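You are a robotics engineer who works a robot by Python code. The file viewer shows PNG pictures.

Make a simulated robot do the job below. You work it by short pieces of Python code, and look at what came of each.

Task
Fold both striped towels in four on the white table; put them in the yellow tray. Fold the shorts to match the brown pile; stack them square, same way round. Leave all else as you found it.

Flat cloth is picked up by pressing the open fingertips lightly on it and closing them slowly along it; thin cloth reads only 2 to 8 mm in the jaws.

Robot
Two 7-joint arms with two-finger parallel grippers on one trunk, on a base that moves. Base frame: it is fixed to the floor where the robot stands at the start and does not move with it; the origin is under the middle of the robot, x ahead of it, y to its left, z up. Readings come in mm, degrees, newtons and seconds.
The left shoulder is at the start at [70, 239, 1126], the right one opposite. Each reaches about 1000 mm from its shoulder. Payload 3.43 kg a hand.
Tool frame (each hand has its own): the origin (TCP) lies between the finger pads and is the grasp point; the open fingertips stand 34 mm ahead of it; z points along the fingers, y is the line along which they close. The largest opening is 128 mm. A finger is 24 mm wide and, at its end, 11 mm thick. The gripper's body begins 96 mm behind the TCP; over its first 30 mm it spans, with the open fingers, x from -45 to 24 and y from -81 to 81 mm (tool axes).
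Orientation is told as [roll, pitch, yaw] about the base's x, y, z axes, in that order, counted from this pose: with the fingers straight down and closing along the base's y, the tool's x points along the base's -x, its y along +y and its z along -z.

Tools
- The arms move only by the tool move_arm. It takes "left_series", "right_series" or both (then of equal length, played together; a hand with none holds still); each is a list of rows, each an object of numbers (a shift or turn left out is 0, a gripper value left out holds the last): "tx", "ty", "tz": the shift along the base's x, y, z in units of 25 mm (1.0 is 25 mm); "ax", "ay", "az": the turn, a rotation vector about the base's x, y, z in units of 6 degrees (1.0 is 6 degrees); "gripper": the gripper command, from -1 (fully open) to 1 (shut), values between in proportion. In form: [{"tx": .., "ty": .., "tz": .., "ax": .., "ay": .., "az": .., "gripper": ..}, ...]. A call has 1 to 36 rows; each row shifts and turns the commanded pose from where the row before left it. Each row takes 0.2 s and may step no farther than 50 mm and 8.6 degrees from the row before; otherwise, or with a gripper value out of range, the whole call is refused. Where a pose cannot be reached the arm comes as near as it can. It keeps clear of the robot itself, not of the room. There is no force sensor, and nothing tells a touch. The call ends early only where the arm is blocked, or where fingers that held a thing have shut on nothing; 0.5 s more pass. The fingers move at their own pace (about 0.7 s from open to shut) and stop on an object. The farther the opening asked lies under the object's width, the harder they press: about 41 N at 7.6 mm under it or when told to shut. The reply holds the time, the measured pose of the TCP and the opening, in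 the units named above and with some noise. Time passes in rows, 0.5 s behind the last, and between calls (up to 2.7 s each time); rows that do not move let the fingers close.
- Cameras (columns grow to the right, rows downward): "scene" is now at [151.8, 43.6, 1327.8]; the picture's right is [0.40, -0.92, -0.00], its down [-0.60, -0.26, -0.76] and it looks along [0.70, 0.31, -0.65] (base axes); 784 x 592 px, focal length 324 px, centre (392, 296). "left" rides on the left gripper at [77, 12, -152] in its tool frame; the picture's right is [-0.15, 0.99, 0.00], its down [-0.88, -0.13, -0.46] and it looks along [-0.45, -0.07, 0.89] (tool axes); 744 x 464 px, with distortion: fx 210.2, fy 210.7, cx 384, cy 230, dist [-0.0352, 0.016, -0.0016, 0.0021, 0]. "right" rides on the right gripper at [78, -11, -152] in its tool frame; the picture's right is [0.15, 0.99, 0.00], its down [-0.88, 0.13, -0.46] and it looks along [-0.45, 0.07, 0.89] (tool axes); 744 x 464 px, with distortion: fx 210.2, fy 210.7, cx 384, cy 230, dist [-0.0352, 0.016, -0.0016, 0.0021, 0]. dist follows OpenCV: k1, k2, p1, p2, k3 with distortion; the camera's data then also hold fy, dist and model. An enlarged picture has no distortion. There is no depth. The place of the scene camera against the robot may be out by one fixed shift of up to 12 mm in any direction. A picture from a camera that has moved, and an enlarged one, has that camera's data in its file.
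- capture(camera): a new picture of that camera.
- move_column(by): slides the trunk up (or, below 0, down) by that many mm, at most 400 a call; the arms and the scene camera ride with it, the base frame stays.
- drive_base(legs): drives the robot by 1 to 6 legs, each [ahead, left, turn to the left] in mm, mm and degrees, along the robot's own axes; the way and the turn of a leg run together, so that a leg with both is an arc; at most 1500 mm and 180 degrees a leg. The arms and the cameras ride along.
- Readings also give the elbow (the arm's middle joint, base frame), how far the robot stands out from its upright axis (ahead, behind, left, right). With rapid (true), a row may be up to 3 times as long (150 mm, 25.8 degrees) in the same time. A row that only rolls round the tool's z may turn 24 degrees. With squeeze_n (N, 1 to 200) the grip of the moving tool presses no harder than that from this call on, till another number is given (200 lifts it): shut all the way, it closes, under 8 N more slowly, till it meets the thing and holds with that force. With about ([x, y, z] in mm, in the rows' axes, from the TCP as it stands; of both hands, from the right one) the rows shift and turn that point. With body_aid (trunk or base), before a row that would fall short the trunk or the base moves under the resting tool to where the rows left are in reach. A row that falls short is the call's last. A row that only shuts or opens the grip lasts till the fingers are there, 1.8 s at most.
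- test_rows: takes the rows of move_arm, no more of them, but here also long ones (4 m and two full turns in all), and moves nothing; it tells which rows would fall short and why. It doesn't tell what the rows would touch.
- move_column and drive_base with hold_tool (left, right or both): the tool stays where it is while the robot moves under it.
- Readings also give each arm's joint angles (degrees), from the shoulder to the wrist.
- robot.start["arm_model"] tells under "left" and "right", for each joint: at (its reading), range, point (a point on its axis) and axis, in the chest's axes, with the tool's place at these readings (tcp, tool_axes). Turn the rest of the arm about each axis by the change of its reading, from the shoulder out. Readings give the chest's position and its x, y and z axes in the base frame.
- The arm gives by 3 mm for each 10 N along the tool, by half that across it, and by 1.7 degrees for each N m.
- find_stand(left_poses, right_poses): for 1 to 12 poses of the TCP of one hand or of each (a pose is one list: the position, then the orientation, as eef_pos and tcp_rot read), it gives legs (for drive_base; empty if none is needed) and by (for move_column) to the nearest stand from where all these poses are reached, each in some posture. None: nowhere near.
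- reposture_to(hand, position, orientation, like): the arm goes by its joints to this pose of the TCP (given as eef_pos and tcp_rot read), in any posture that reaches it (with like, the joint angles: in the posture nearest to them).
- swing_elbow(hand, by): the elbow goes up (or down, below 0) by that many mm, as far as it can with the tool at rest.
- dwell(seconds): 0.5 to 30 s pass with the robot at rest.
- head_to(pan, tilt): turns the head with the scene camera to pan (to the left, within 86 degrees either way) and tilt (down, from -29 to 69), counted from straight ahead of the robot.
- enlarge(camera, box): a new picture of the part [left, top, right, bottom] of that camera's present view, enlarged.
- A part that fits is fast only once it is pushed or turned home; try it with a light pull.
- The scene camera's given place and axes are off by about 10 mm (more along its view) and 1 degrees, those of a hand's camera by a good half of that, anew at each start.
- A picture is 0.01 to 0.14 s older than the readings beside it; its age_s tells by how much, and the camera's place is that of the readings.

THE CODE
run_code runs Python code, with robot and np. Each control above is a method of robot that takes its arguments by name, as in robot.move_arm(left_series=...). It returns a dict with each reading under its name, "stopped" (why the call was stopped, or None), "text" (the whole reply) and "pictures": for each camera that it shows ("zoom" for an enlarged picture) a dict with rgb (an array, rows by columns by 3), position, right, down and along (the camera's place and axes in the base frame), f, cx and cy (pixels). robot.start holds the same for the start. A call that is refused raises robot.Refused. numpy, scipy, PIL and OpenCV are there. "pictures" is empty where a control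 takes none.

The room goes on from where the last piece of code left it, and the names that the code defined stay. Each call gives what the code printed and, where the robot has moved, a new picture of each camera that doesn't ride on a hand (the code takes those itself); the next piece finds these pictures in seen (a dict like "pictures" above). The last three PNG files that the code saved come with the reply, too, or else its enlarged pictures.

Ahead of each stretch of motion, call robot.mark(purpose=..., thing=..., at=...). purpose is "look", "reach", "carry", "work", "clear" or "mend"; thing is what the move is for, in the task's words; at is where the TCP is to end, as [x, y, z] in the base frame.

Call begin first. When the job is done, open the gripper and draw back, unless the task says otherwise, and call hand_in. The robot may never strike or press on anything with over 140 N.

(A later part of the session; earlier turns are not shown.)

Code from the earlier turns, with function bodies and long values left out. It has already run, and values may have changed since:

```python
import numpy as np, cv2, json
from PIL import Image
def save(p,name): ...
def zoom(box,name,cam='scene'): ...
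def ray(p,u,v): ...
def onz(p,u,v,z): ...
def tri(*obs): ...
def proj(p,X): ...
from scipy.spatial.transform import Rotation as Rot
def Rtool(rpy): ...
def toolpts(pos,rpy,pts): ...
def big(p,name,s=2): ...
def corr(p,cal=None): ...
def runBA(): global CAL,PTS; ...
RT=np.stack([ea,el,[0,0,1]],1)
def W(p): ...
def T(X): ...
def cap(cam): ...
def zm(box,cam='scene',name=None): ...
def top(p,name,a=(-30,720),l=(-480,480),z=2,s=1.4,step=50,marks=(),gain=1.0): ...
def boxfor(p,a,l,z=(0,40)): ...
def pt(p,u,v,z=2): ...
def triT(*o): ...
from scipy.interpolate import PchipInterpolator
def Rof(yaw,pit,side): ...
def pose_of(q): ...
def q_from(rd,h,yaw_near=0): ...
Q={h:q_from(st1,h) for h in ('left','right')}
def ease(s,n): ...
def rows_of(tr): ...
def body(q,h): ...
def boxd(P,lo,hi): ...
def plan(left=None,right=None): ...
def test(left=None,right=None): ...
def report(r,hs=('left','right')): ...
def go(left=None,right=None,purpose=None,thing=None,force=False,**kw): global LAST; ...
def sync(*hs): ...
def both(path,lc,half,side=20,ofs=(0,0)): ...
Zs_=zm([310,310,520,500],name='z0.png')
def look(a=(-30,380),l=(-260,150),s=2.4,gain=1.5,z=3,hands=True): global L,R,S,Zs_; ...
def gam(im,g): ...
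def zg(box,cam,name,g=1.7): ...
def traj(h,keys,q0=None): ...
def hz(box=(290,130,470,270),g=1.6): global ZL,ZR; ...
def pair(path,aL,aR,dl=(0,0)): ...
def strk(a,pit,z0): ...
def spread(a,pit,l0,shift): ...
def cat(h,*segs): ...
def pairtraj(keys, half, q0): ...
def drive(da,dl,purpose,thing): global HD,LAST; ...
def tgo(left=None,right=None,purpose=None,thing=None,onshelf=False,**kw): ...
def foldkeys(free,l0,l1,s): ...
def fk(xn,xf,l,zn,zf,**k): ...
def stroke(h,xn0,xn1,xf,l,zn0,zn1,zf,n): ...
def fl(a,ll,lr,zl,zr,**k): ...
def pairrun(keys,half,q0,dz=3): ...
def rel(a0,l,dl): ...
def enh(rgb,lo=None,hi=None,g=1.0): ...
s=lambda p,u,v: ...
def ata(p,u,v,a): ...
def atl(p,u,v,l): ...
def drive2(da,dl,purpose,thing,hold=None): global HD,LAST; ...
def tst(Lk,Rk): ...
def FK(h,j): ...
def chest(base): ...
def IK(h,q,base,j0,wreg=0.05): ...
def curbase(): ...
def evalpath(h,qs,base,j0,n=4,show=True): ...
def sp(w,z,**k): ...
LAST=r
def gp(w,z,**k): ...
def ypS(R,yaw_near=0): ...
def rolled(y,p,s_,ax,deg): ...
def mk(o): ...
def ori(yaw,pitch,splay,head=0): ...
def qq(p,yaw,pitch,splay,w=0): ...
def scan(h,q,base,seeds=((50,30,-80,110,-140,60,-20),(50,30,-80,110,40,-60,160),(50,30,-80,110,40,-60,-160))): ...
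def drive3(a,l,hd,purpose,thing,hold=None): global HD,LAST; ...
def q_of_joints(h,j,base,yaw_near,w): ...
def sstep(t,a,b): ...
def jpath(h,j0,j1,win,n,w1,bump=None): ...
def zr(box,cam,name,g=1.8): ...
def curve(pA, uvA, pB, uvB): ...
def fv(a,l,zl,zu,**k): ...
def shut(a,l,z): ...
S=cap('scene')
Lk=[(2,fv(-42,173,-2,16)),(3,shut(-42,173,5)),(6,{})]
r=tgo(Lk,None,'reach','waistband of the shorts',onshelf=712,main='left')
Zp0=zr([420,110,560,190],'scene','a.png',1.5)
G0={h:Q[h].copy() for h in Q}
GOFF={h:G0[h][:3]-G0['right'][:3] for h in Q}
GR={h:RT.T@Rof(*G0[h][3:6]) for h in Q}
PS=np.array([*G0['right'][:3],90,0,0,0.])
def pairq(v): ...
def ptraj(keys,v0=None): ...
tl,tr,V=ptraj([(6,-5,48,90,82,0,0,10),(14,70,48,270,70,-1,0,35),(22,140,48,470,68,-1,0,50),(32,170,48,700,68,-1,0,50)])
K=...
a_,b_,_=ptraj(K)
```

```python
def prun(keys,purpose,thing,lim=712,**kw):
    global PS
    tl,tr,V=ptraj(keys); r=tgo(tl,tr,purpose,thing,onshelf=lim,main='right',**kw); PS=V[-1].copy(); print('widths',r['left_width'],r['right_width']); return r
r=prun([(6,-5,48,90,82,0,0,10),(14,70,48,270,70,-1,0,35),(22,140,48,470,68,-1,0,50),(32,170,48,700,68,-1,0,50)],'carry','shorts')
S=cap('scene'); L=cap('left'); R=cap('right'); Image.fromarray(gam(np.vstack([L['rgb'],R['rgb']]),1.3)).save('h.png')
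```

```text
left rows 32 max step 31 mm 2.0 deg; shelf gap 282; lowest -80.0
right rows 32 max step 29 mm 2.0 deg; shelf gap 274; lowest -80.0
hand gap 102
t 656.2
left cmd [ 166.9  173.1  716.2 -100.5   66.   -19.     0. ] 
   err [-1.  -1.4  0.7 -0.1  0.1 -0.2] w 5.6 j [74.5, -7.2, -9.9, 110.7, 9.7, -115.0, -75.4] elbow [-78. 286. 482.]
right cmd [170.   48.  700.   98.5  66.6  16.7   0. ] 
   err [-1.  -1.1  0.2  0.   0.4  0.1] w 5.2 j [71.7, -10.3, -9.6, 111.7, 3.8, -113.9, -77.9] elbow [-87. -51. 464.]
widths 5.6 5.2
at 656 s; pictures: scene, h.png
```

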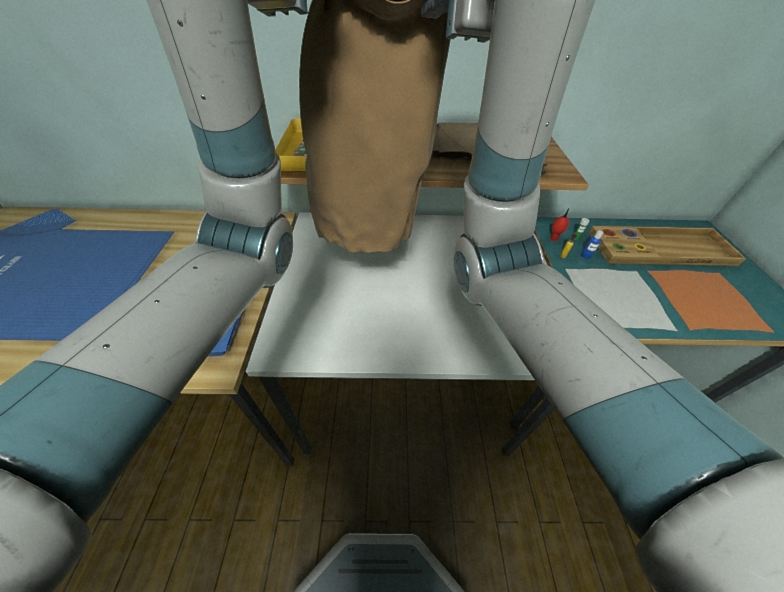

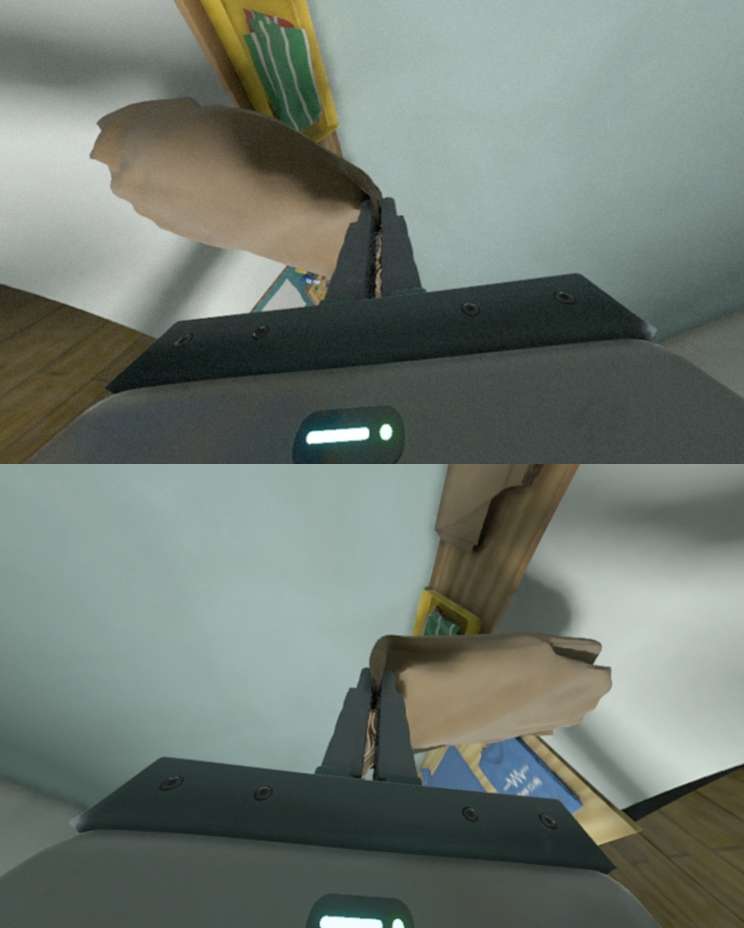

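```python
up=LAST['trunk travel left (down, up)'][1]; print(up)
robot.mark(purpose='carry',thing='shorts',at=[round(float(x),1) for x in np.array(LAST['right_eef_pos'])+[0,0,up-4]])
r=robot.move_column(by=float(up-4)); r=robot.head_to(pan=0,tilt=30); LAST=r; sync()
def psync():
    global PS
    PS[:3]=Q['right'][:3]
psync(); print(Q,PS,curbase())
S=cap('scene'); L=cap('left'); R=cap('right')
Z1=zr([270,60,490,370],'scene','a.png',1.5)
ZL=zr([70,70,400,290],'left','b.png',1.5); ZR=zr([350,130,650,310],'right','c.png',1.5)
```

```text
135.0
{'left': array([ 166.19808209,  171.87223476,  848.40226046, -100.52277789,
         66.06087762,  -19.20358422,    0.        ]), 'right': array([169.22930633,  47.09837407, 831.54924676,  98.36856055,
        66.61057316,  16.81276317,   0.        ])} [169.22930633  47.09837407 831.54924676  68.          -1.
   0.          50.        ] (np.float64(-558.7108829057837), np.float64(108.04443309414441), np.float64(0.15364906059265415), np.float64(695.0))
at 660 s; pictures: scene, a.png, b.png, c.png
```

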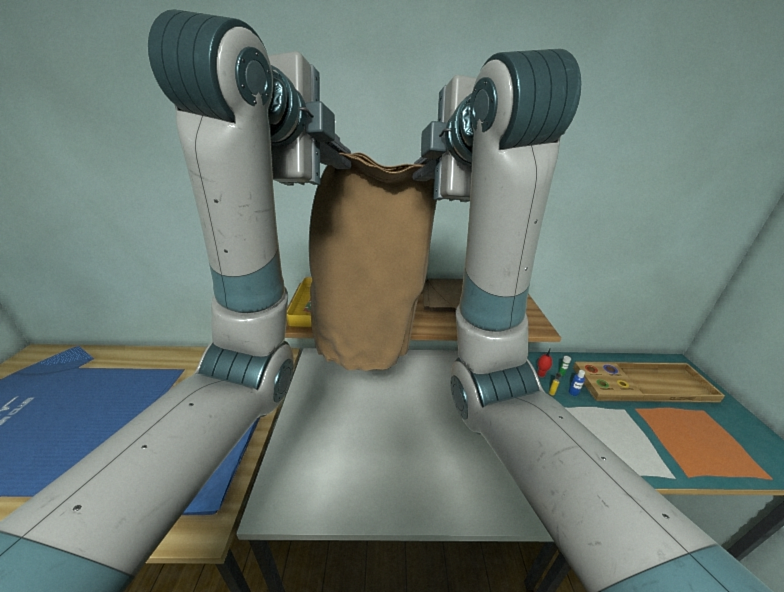

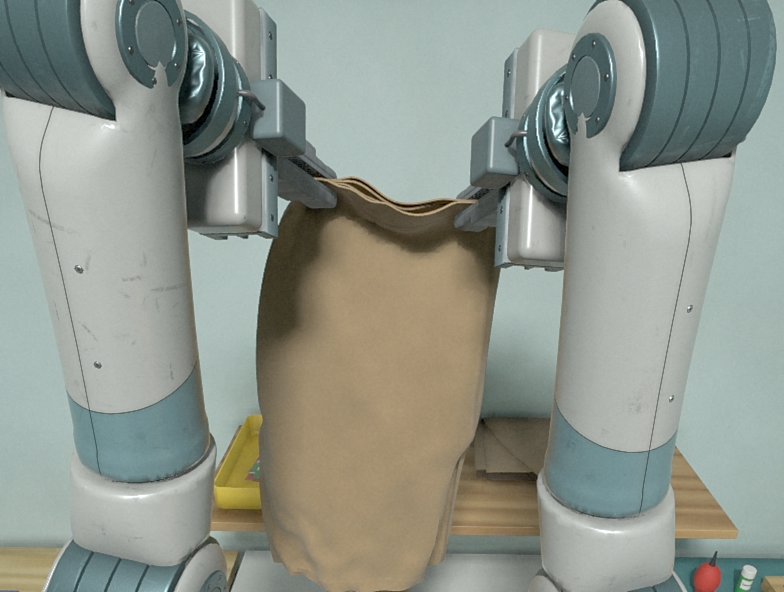

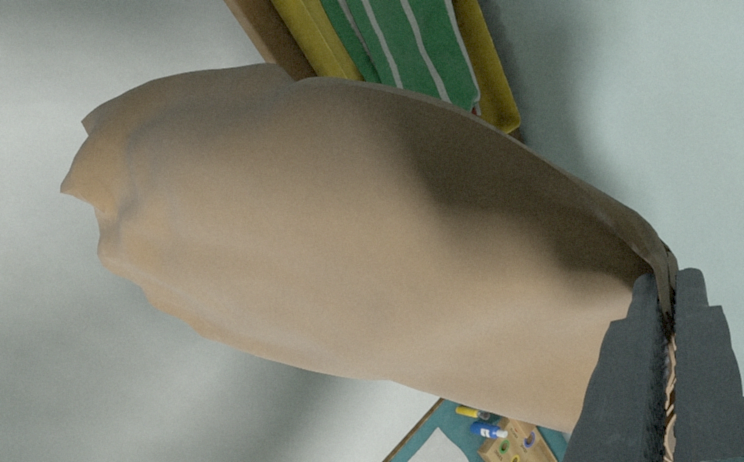

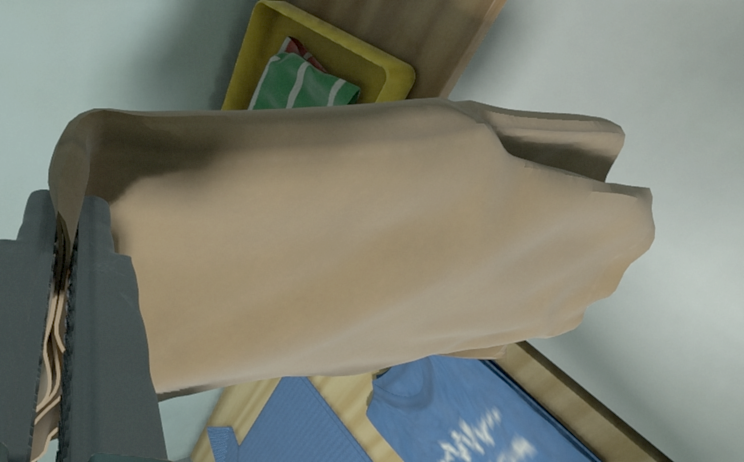

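```python
Z2=zr([295,270,435,380],'scene','a.png',1.5)
ZL2=zr([75,85,215,225],'left','b.png',1.5); ZR2=zr([510,160,630,280],'right','c.png',1.5)
```

```text
at 660 s; pictures: a.png, b.png, c.png
```

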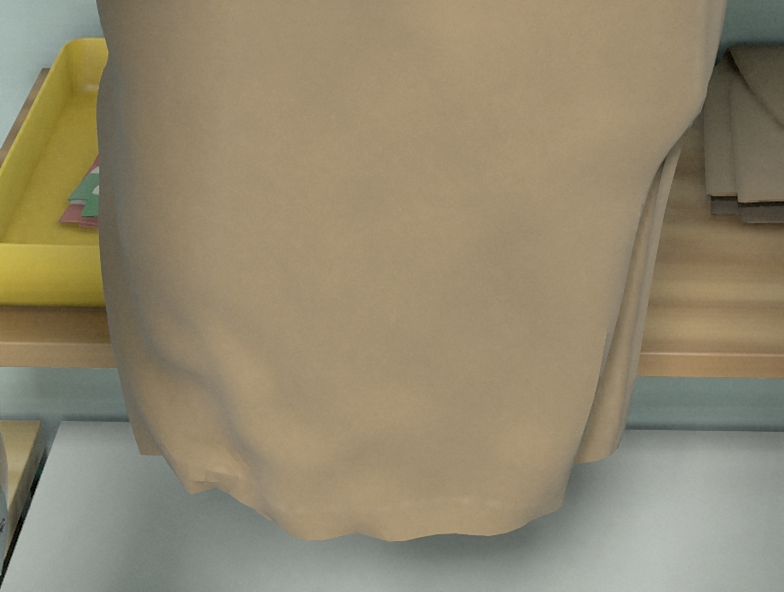

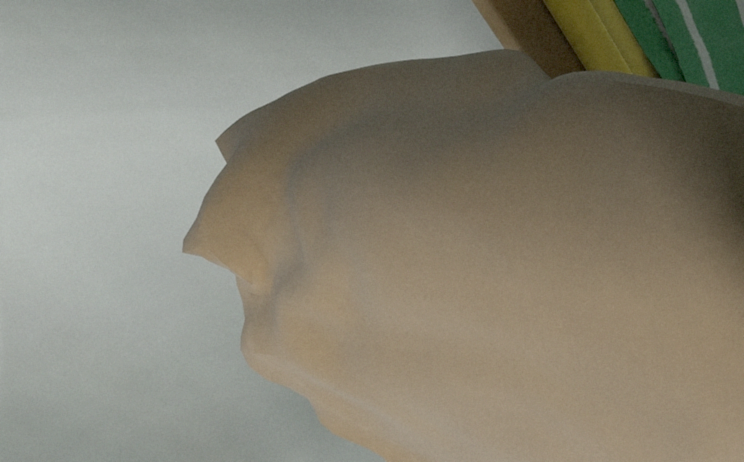

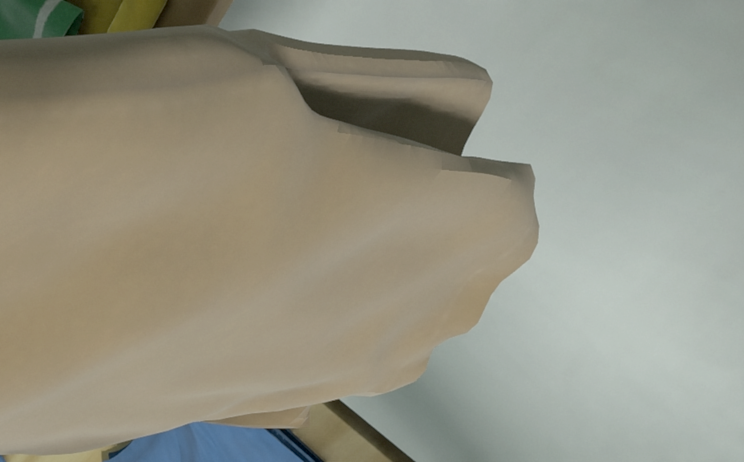

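```python
print('near outer',triT((ZL2,183,252),(Z2,192,493)))
print('far outer',triT((ZL2,216,141),(Z2,140,454)))
print('near inner',triT((ZR2,531,164),(Z2,563,505)))
print('far inner',triT((ZR2,490,76),(Z2,618,450)))
print('crotch',triT((ZR2,275,62),(Z2,700,118)))
print('near hem'); curve(Z2,[(310,541),(395,541),(490,535)],ZR2,[(531,164),(538,235),(528,260),(497,285),(478,322),(467,334),(435,345),(420,380),(380,392)])
```

```text
near outer (array([145.7, 227.9, 438. ]), [1.5, 1.5])
far outer (array([188.2, 258.4, 422. ]), [1.2, 1.2])
near inner (array([167.1,  72.8, 415. ]), [1.3, 1.3])
far inner (array([200.9,  48.2, 417.3]), [1.0, 1.0])
crotch (array([188. ,  26. , 594.5]), [0.1, 0.1])
near hem
   (310, 541) [135.5 177.8 423. ] 0.2
   (395, 541) [134.8 143.2 424.4] 0.0
   (490, 535) [139.8 104.6 423.6] 0.0
at 660 s; pictures: none, as the robot has not moved
```

```python
ZRp=zr([410,0,570,100],'right','a.png',1.7)
Zp1=zr([410,265,560,350],'scene','b.png',1.6)
Image.fromarray(gam(Zp0['rgb'],1.5)).save('c.png')
for nm,uv in dict(band_r=(705,377),band_l=(322,372),far_r=(560,157),far_l=(100,150),hem_top=(105,307),hem_low=(67,304)).items():
    print(nm,[pt(Zp0,*uv,z) for z in (345,355)])
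```

```text
band_r [array([ 462. , -338.7,  345. ]), array([ 440.9, -328.2,  355. ])]
band_l [array([ 458.5, -146. ,  345. ]), array([ 437.4, -140.1,  355. ])]
far_r [array([ 744.5, -340.5,  345. ]), array([ 716.6, -330. ,  355. ])]
far_l [array([738.6, -61.6, 345. ]), array([710.8, -57.7, 355. ])]
hem_top [array([526. , -44.4, 345. ]), array([503.4, -40.9, 355. ])]
hem_low [array([528.6, -24.7, 345. ]), array([505.8, -21.8, 355. ])]
at 660 s; pictures: a.png, b.png, c.png
```

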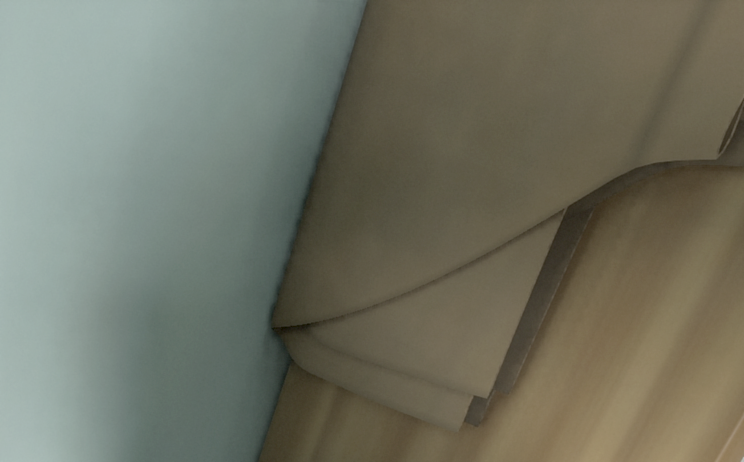

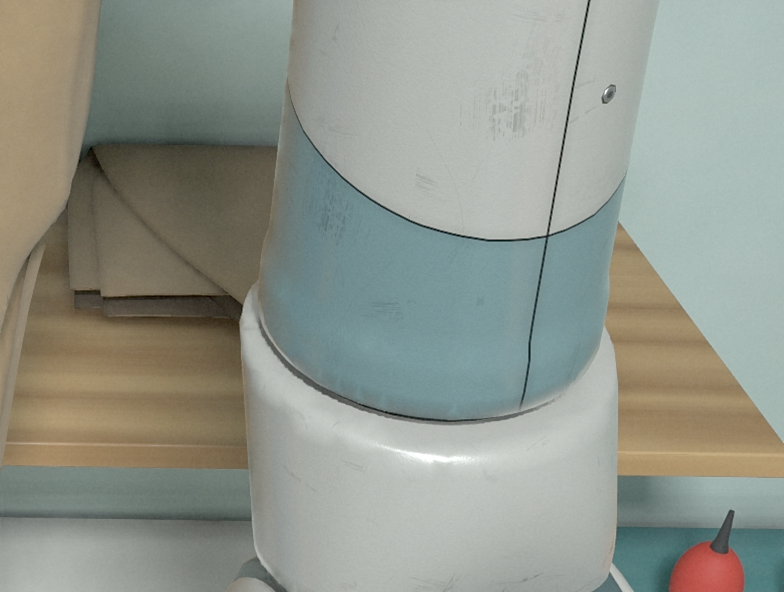

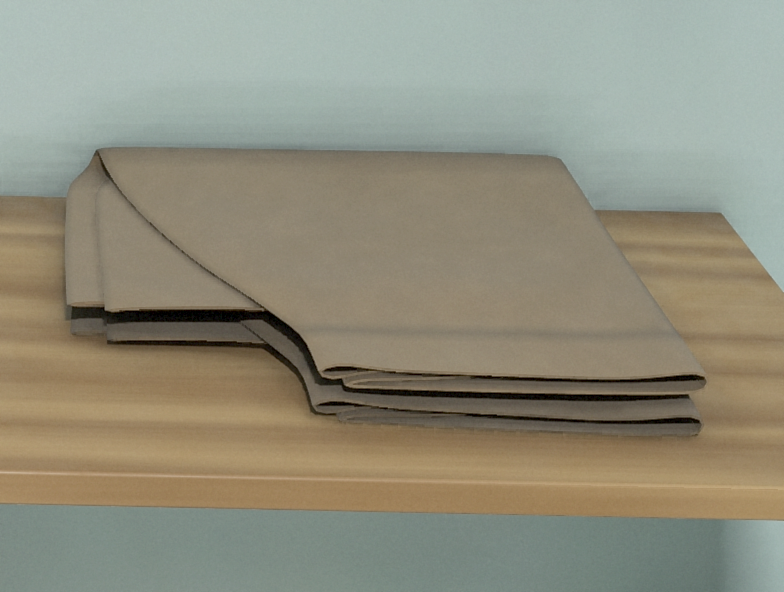

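```python
print('band_l',triT((Zp0,322,374),(ZRp,718,157)))
print('far_l',triT((Zp0,100,151),(ZRp,273,326),(Zp1,92,149)))
print('hem_top',triT((Zp0,105,307),(ZRp,488,398),(Zp1,102,294)))
print('hem_low',triT((Zp0,67,304),(ZRp,460,431),(Zp1,72,291)))
print('hem bottom pair',triT((Zp0,107,340),(ZRp,480,424)))
for z in (321,325,329): print(z,'shelf back',pt(Zp0,30,197,z),pt(Zp0,720,213,z),pt(ZRp,270,425,z),'front',pt(Zp0,400,477,z),pt(Zp1,700,452,z),pt(ZRp,730,445,z))
```

```text
band_l (array([ 455.4, -146.2,  345.2]), [0.9, 0.9])
far_l (array([722.2, -59.5, 349.8]), [0.5, 2.3, 2.0])
hem_top (array([520.8, -45. , 347.5]), [1.5, 2.9, 2.0])
hem_low (array([535.1, -27.3, 341.6]), [1.7, 2.8, 1.1])
hem bottom pair (array([528.1, -41.1, 329.9]), [7.2, 7.2])
321 shelf back [728.6 -21.2 321. ] [ 728.5 -441.8  321. ] [725.6  -4.4 321. ] front [ 401.  -179.1  321. ] [ 401.4 -387.8  321. ] [393.3 -48.2 321. ]
325 shelf back [718.2 -20.1 325. ] [ 718.1 -436.9  325. ] [720.7  -4.8 325. ] front [ 393.6 -176.6  325. ] [ 396.1 -384.6  325. ] [390.7 -48.3 325. ]
329 shelf back [707.8 -19.  329. ] [ 707.6 -432.   329. ] [715.8  -5.3 329. ] front [ 386.2 -174.1  329. ] [ 390.8 -381.3  329. ] [388.2 -48.5 329. ]
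at 660 s; pictures: none, as the robot has not moved
```

```python
GOFF['left']=GOFF['left']+[0,6,0]
r=prun([(12,100,45,600,62,-1,0,45)],'carry','shorts')
r=drive3(-333,-232,0,'carry','shorts'); psync(); print(PS)
S=cap('scene'); L=cap('left'); R=cap('right'); Image.fromarray(gam(np.vstack([L['rgb'],R['rgb']]),1.3)).save('h.png')
```

```text
left rows 12 max step 23 mm 0.6 deg; shelf gap 405; lowest 597.7
right rows 12 max step 23 mm 0.6 deg; shelf gap 392; lowest 581.4
hand gap 102
t 663.0
left cmd [ 97.3 176.1 616.3 -99.4  60.2 -18.1   0. ] 
   err [-0.5 -0.3  0.3 -0.1 -0.1 -0.4] w 5.6 j [45.7, 1.1, -20.3, 133.3, 10.3, -112.1, -66.3] elbow [-167.  343.  418.]
right cmd [100.   45.  600.   97.4  60.8  16.    0. ] 
   err [-0.3 -0.  -0.  -0.   0.2 -0.3] w 5.2 j [41.7, -4.5, -19.3, 132.6, 2.0, -110.5, -72.6] elbow [-189.  -88.  398.]
widths 5.6 5.2
None [-327.3 -231.6   -0.   695.5] {'left': array([ 329.6, -167.4,  616.4, -100. ,   60. ,  -18.7,    0. ]), 'right': array([ 331.9, -297.9,  600.1,   97.2,   61. ,   15.5,    0. ])} 5.6 5.2 [45.8, 1.2, -20.5, 133.3, 10.2, -112.1, -66.4] [41.7, -4.5, -19.3, 132.6, 2.0, -110.5, -72.6]
[ 331.89134378 -297.94591455  600.05252526   62.           -1.
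    0.           45.        ]
at 666 s; pictures: scene, h.png
```

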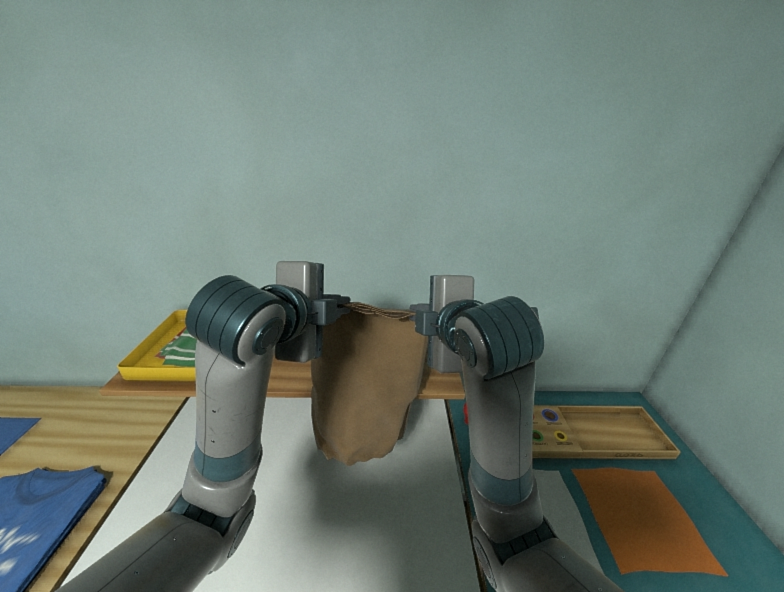

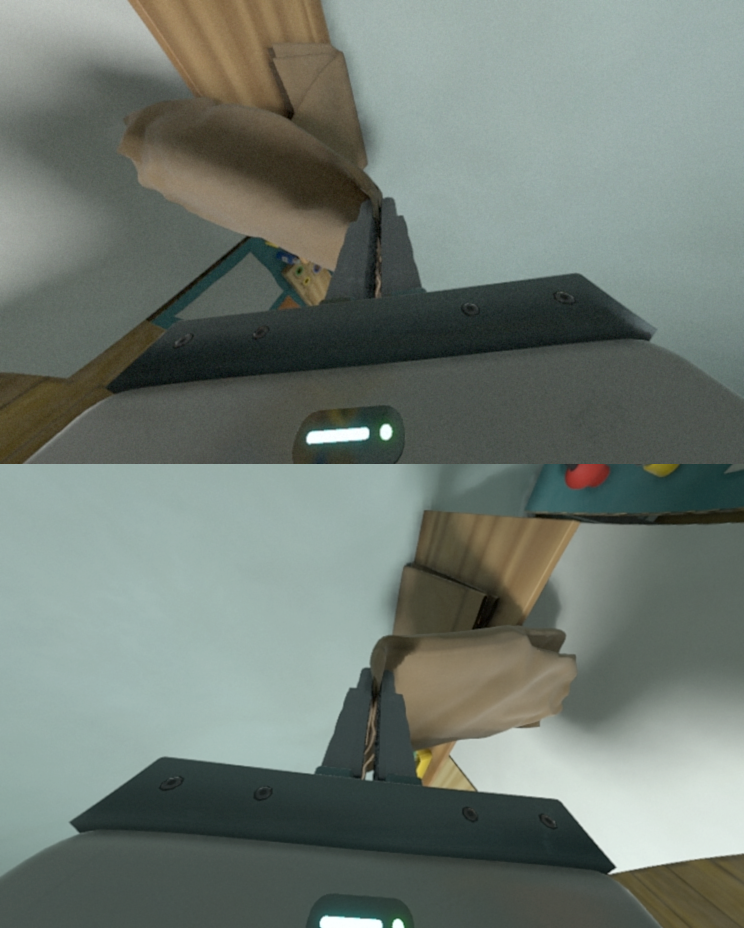

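```python
ZL=zr([240,20,400,180],'left','a.png',1.7); ZR=zr([370,80,530,180],'right','b.png',1.9)
top(R,'c.png',a=(380,760),l=(-460,-150),z=348,s=2.4,step=25,gain=1.8);
```

```text
at 668 s; pictures: a.png, b.png, c.png
```

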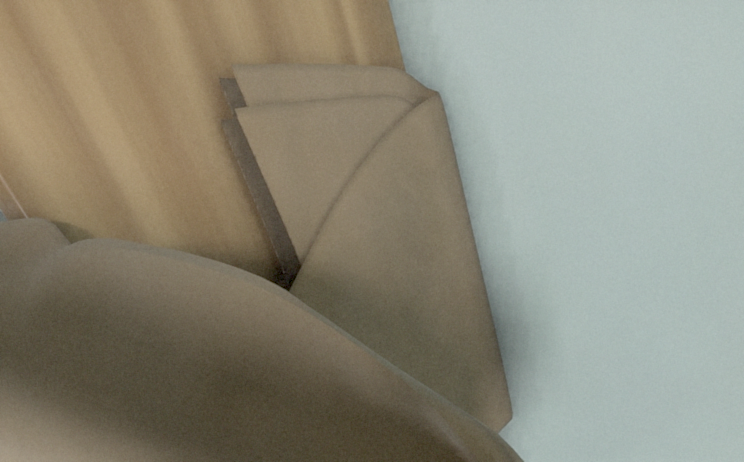

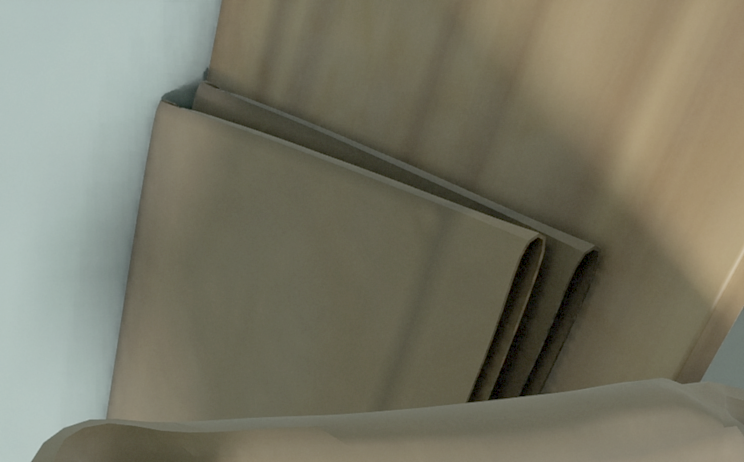

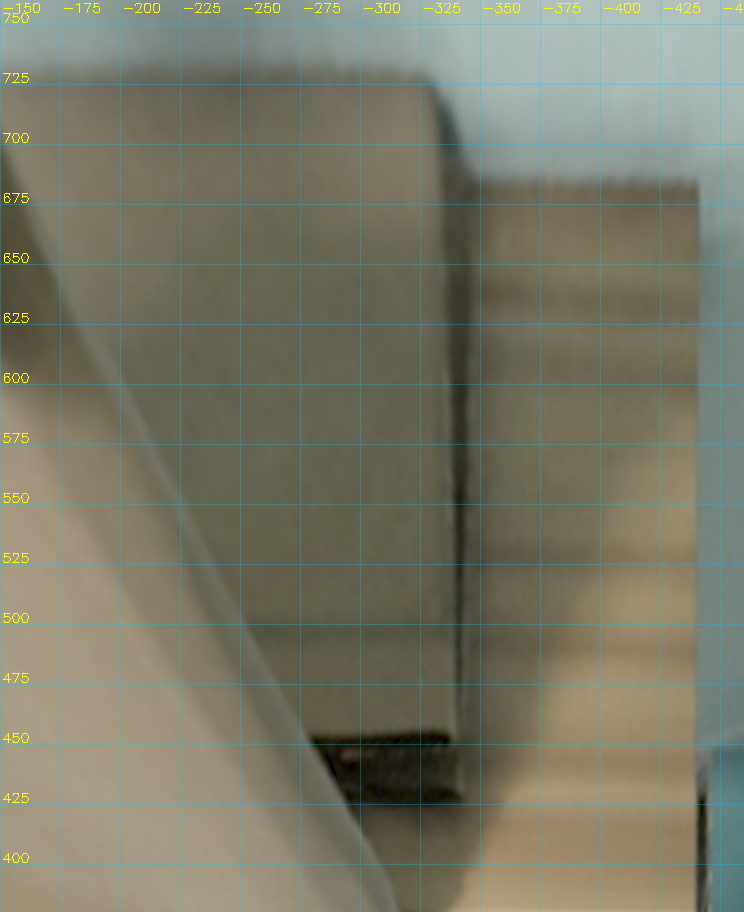

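```python
r=prun([(9,455,-301,572,60,-0.5,0,45),(20,565,-302,598,56,-0.5,0,40)],'carry','shorts')
def lk(a=(330,740),l=(-400,60),z=350):
    global S,L,R,Zs_
    S=cap('scene'); L=cap('left'); R=cap('right'); Image.fromarray(gam(np.vstack([L['rgb'],R['rgb']]),1.4)).save('h.png')
    Zs_=zr(boxfor(S,a,l,z=(250,420)),'scene','z0.png',1.4); top(Zs_,'z1.png',a=a,l=l,z=z,s=2.0,gain=1.5)
lk()
```

```text
left rows 20 max step 17 mm 0.5 deg; shelf gap 251; lowest 574.7
right rows 20 max step 17 mm 0.5 deg; shelf gap 235; lowest 558.3
hand gap 107
t 672.8
left cmd [ 561.5 -171.   614.3  -98.    54.6  -16.9    0. ] 
   err [ 0.7 -0.6 -0.8 -0.3  0.1 -0.2] w 5.6 j [60.9, -0.1, -16.7, 84.8, 14.9, -85.1, -74.3] elbow [128.  -6. 516.]
right cmd [ 565.  -302.   598.    97.    54.9   16.     0. ] 
   err [ 0.2 -0.5 -0.2 -0.3  0.3 -0.1] w 5.2 j [58.8, -3.7, -12.6, 84.1, 10.4, -84.1, -77.8] elbow [ 118. -440.  502.]
widths 5.6 5.2
at 673 s; pictures: scene, h.png, z0.png, z1.png
```

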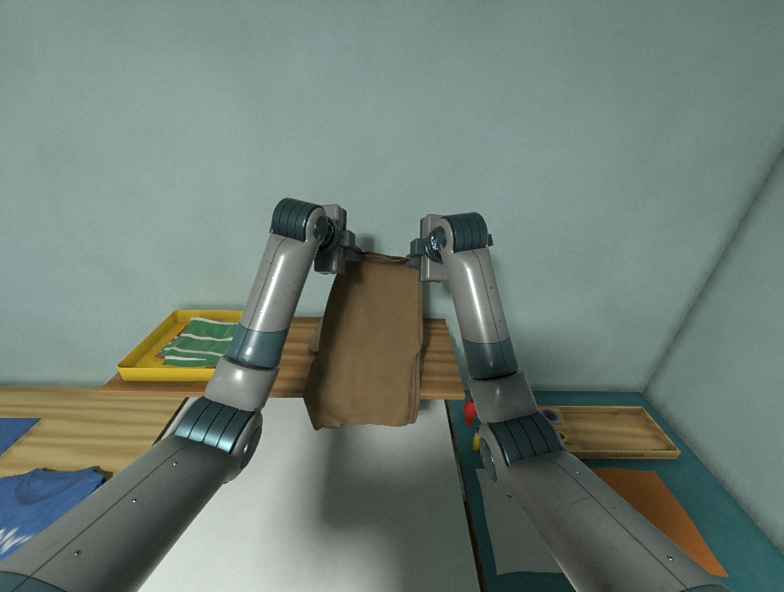

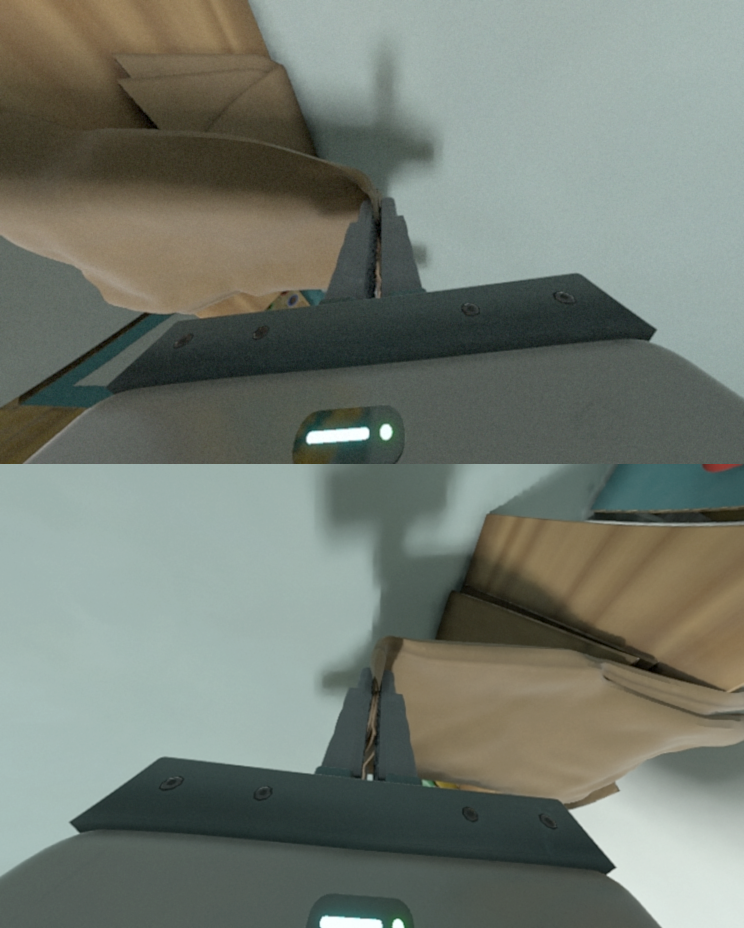

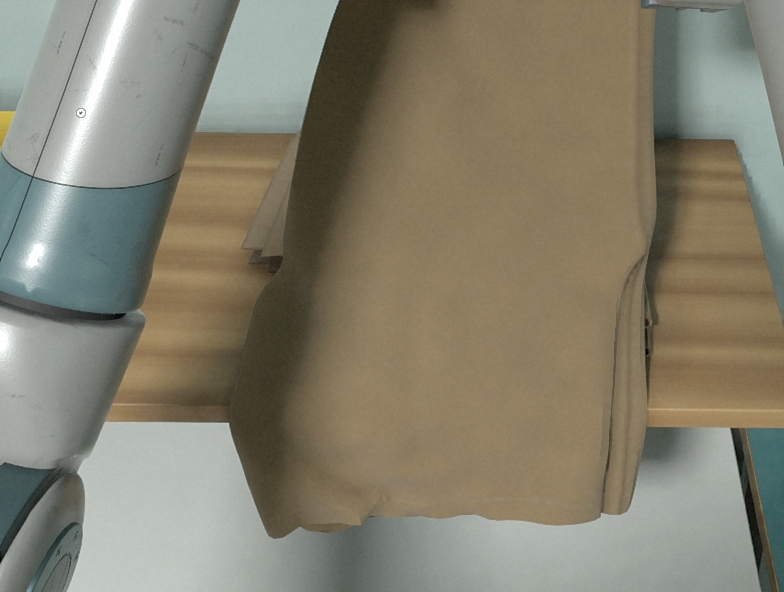

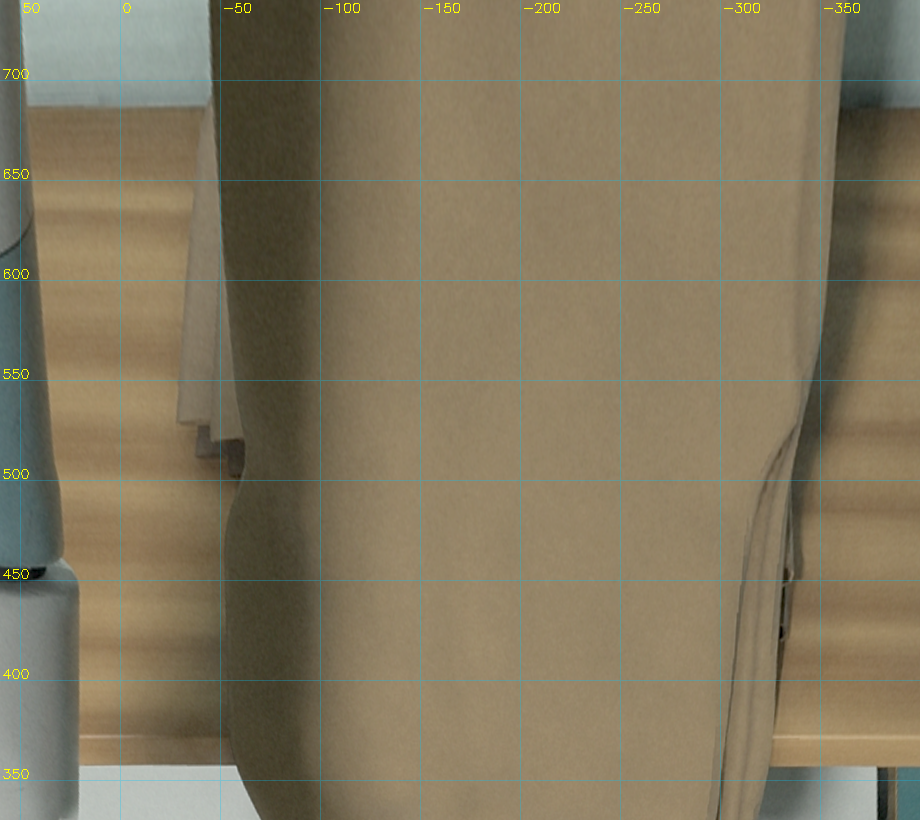

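```python
r=prun([(16,655,-288,668,56,-0.5,0,40)],'carry','shorts')
lk()
```

```text
left rows 16 max step 8 mm 0.0 deg; shelf gap 278; lowest 603.6
right rows 16 max step 8 mm 0.0 deg; shelf gap 261; lowest 587.3
hand gap 108
t 679.8
left cmd [ 651.5 -157.   684.3  -98.    54.6  -16.9    0. ] 
   err [ 1.1 -0.2 -0.1 -0.1 -0.  -0. ] w 5.6 j [77.7, -1.3, -15.2, 55.7, 18.7, -73.9, -80.1] elbow [164. -15. 636.]
right cmd [ 655.  -288.   668.    97.    54.9   16.     0. ] 
   err [ 1.2  0.  -0.3 -0.2  0.3 -0. ] w 5.2 j [76.7, -6.0, -11.8, 53.3, 12.7, -71.5, -80.4] elbow [ 157. -424.  630.]
widths 5.6 5.2
at 680 s; pictures: scene, h.png, z0.png, z1.png
```

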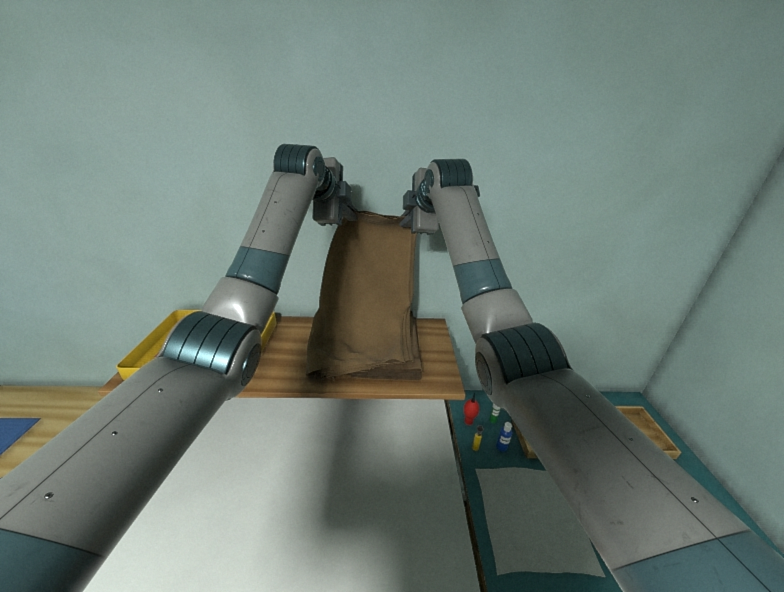

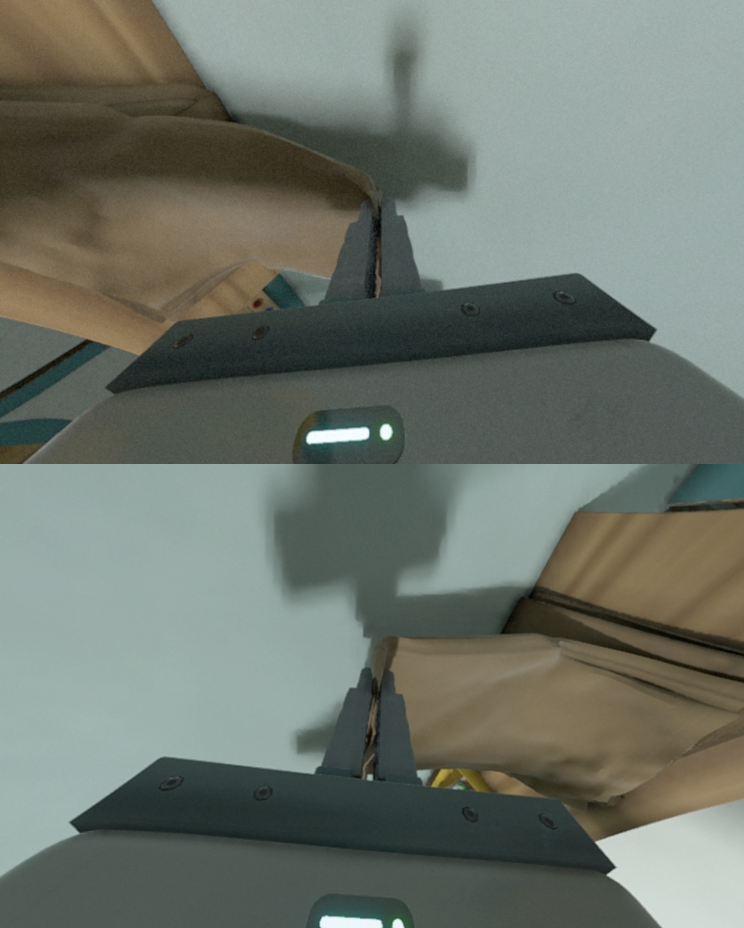

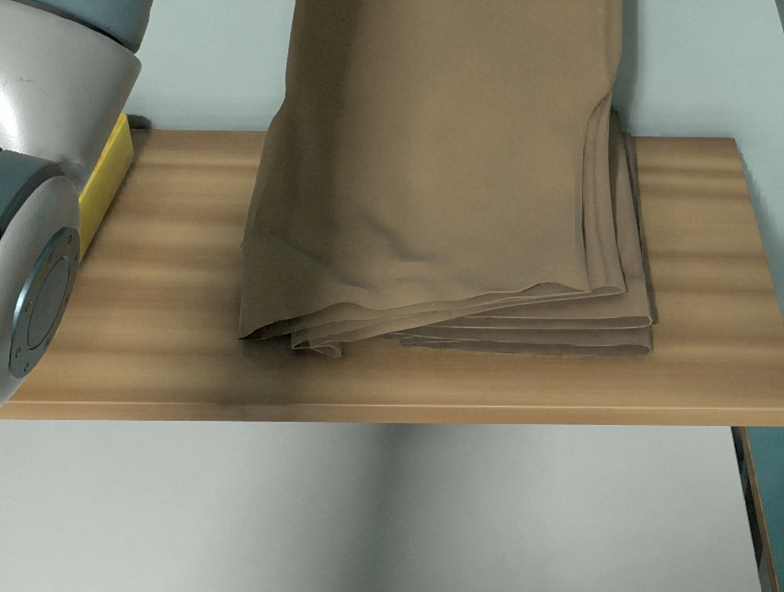

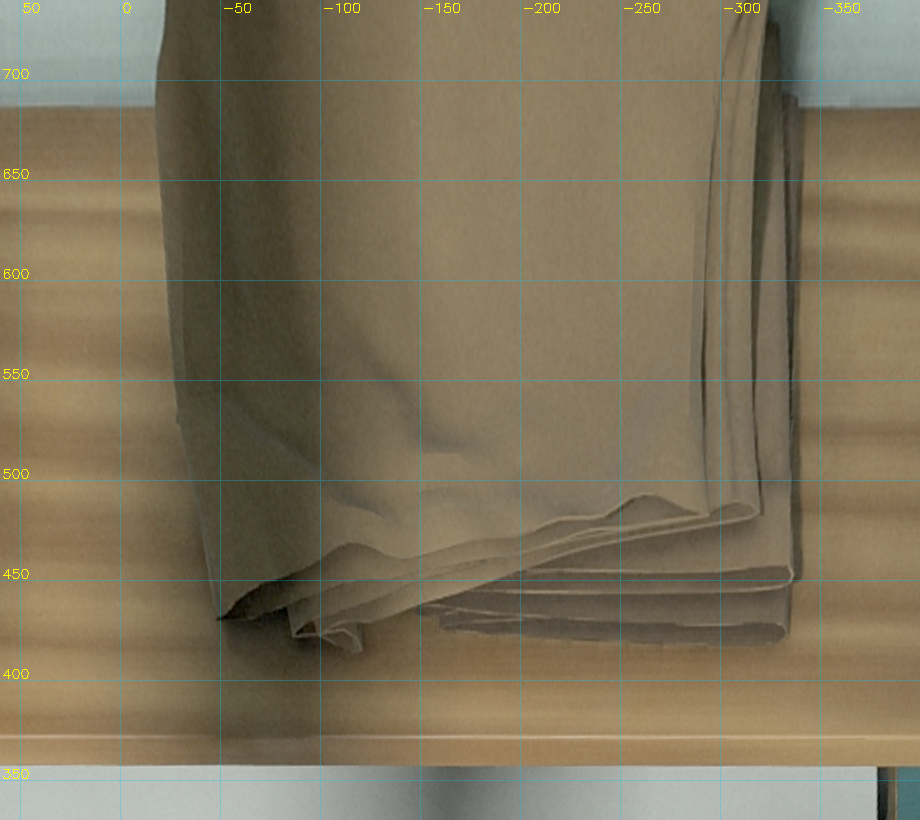

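```python
Z2=zr([298,340,368,390],'scene','a.png',1.9)
ZL=zr([0,60,220,200],'left','b.png',2.0)
ZR=zr([520,270,680,370],'right','c.png',2.0)
```

```text
at 681 s; pictures: a.png, b.png, c.png
```

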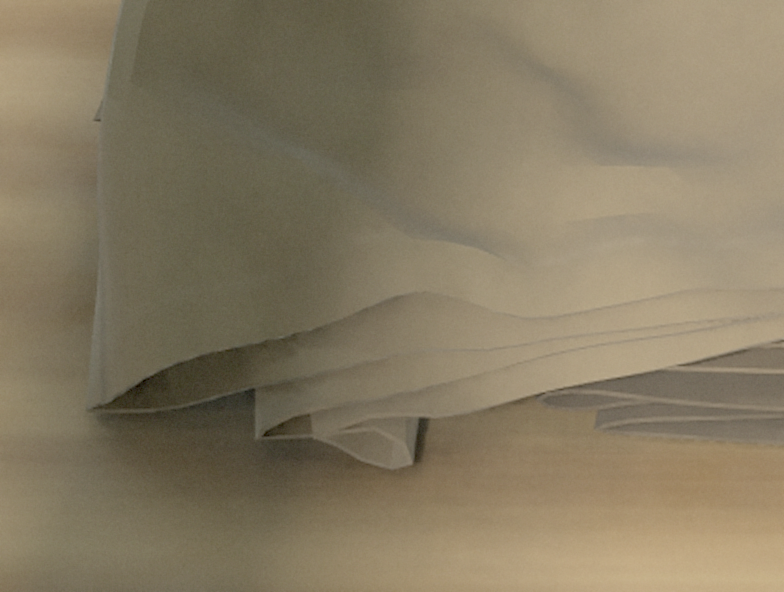

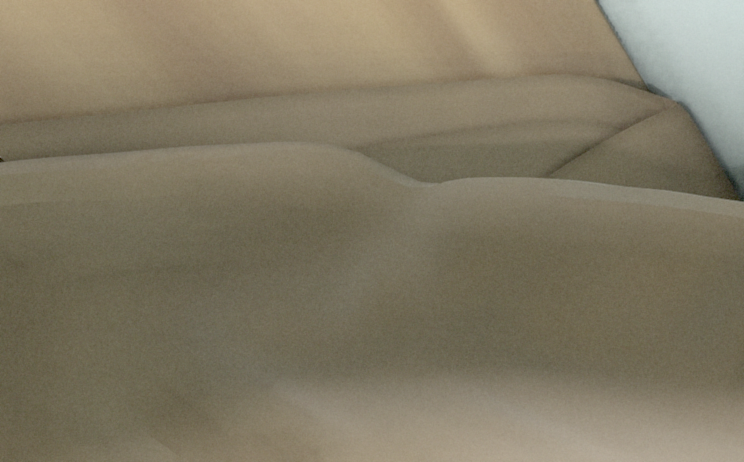

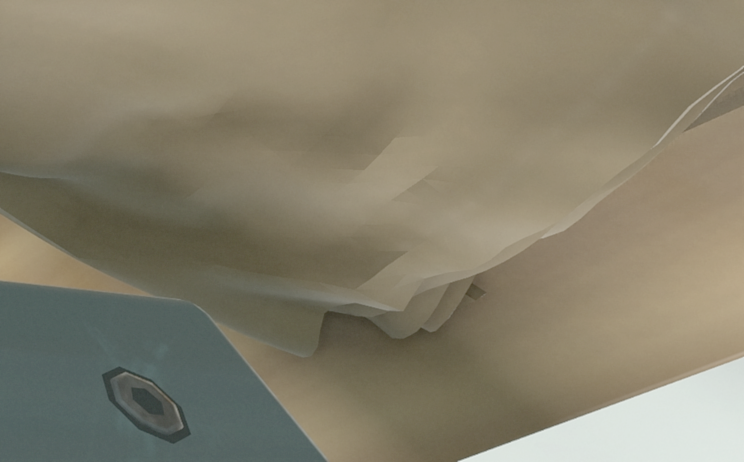

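```python
r=prun([(12,678,-322,684,56,-5,2,40)],'carry','shorts')
lk()
Z2=zr([298,330,388,390],'scene','a.png',1.9)
```

```text
left rows 12 max step 5 mm 0.5 deg; shelf gap 348; lowest 673.6
right rows 12 max step 4 mm 0.5 deg; shelf gap 331; lowest 657.3
hand gap 108
t 684.1
left cmd [ 684.7 -191.7  704.9 -103.5   53.   -19.8    0. ] 
   err [ 0.9 -0.5  0.5  0.4  0.1  0.1] w 5.6 j [88.7, -5.3, -14.9, 32.5, 22.2, -63.3, -88.1] elbow [165. -44. 718.]
right cmd [ 678.  -322.   684.    91.4   56.3   12.9    0. ] 
   err [ 0.5 -0.8  0.1  0.1 -0.  -0.1] w 5.2 j [81.0, -4.8, -10.7, 45.8, 11.8, -68.0, -78.3] elbow [ 161. -434.  662.]
widths 5.6 5.2
at 684 s; pictures: scene, z0.png, z1.png, a.png
```

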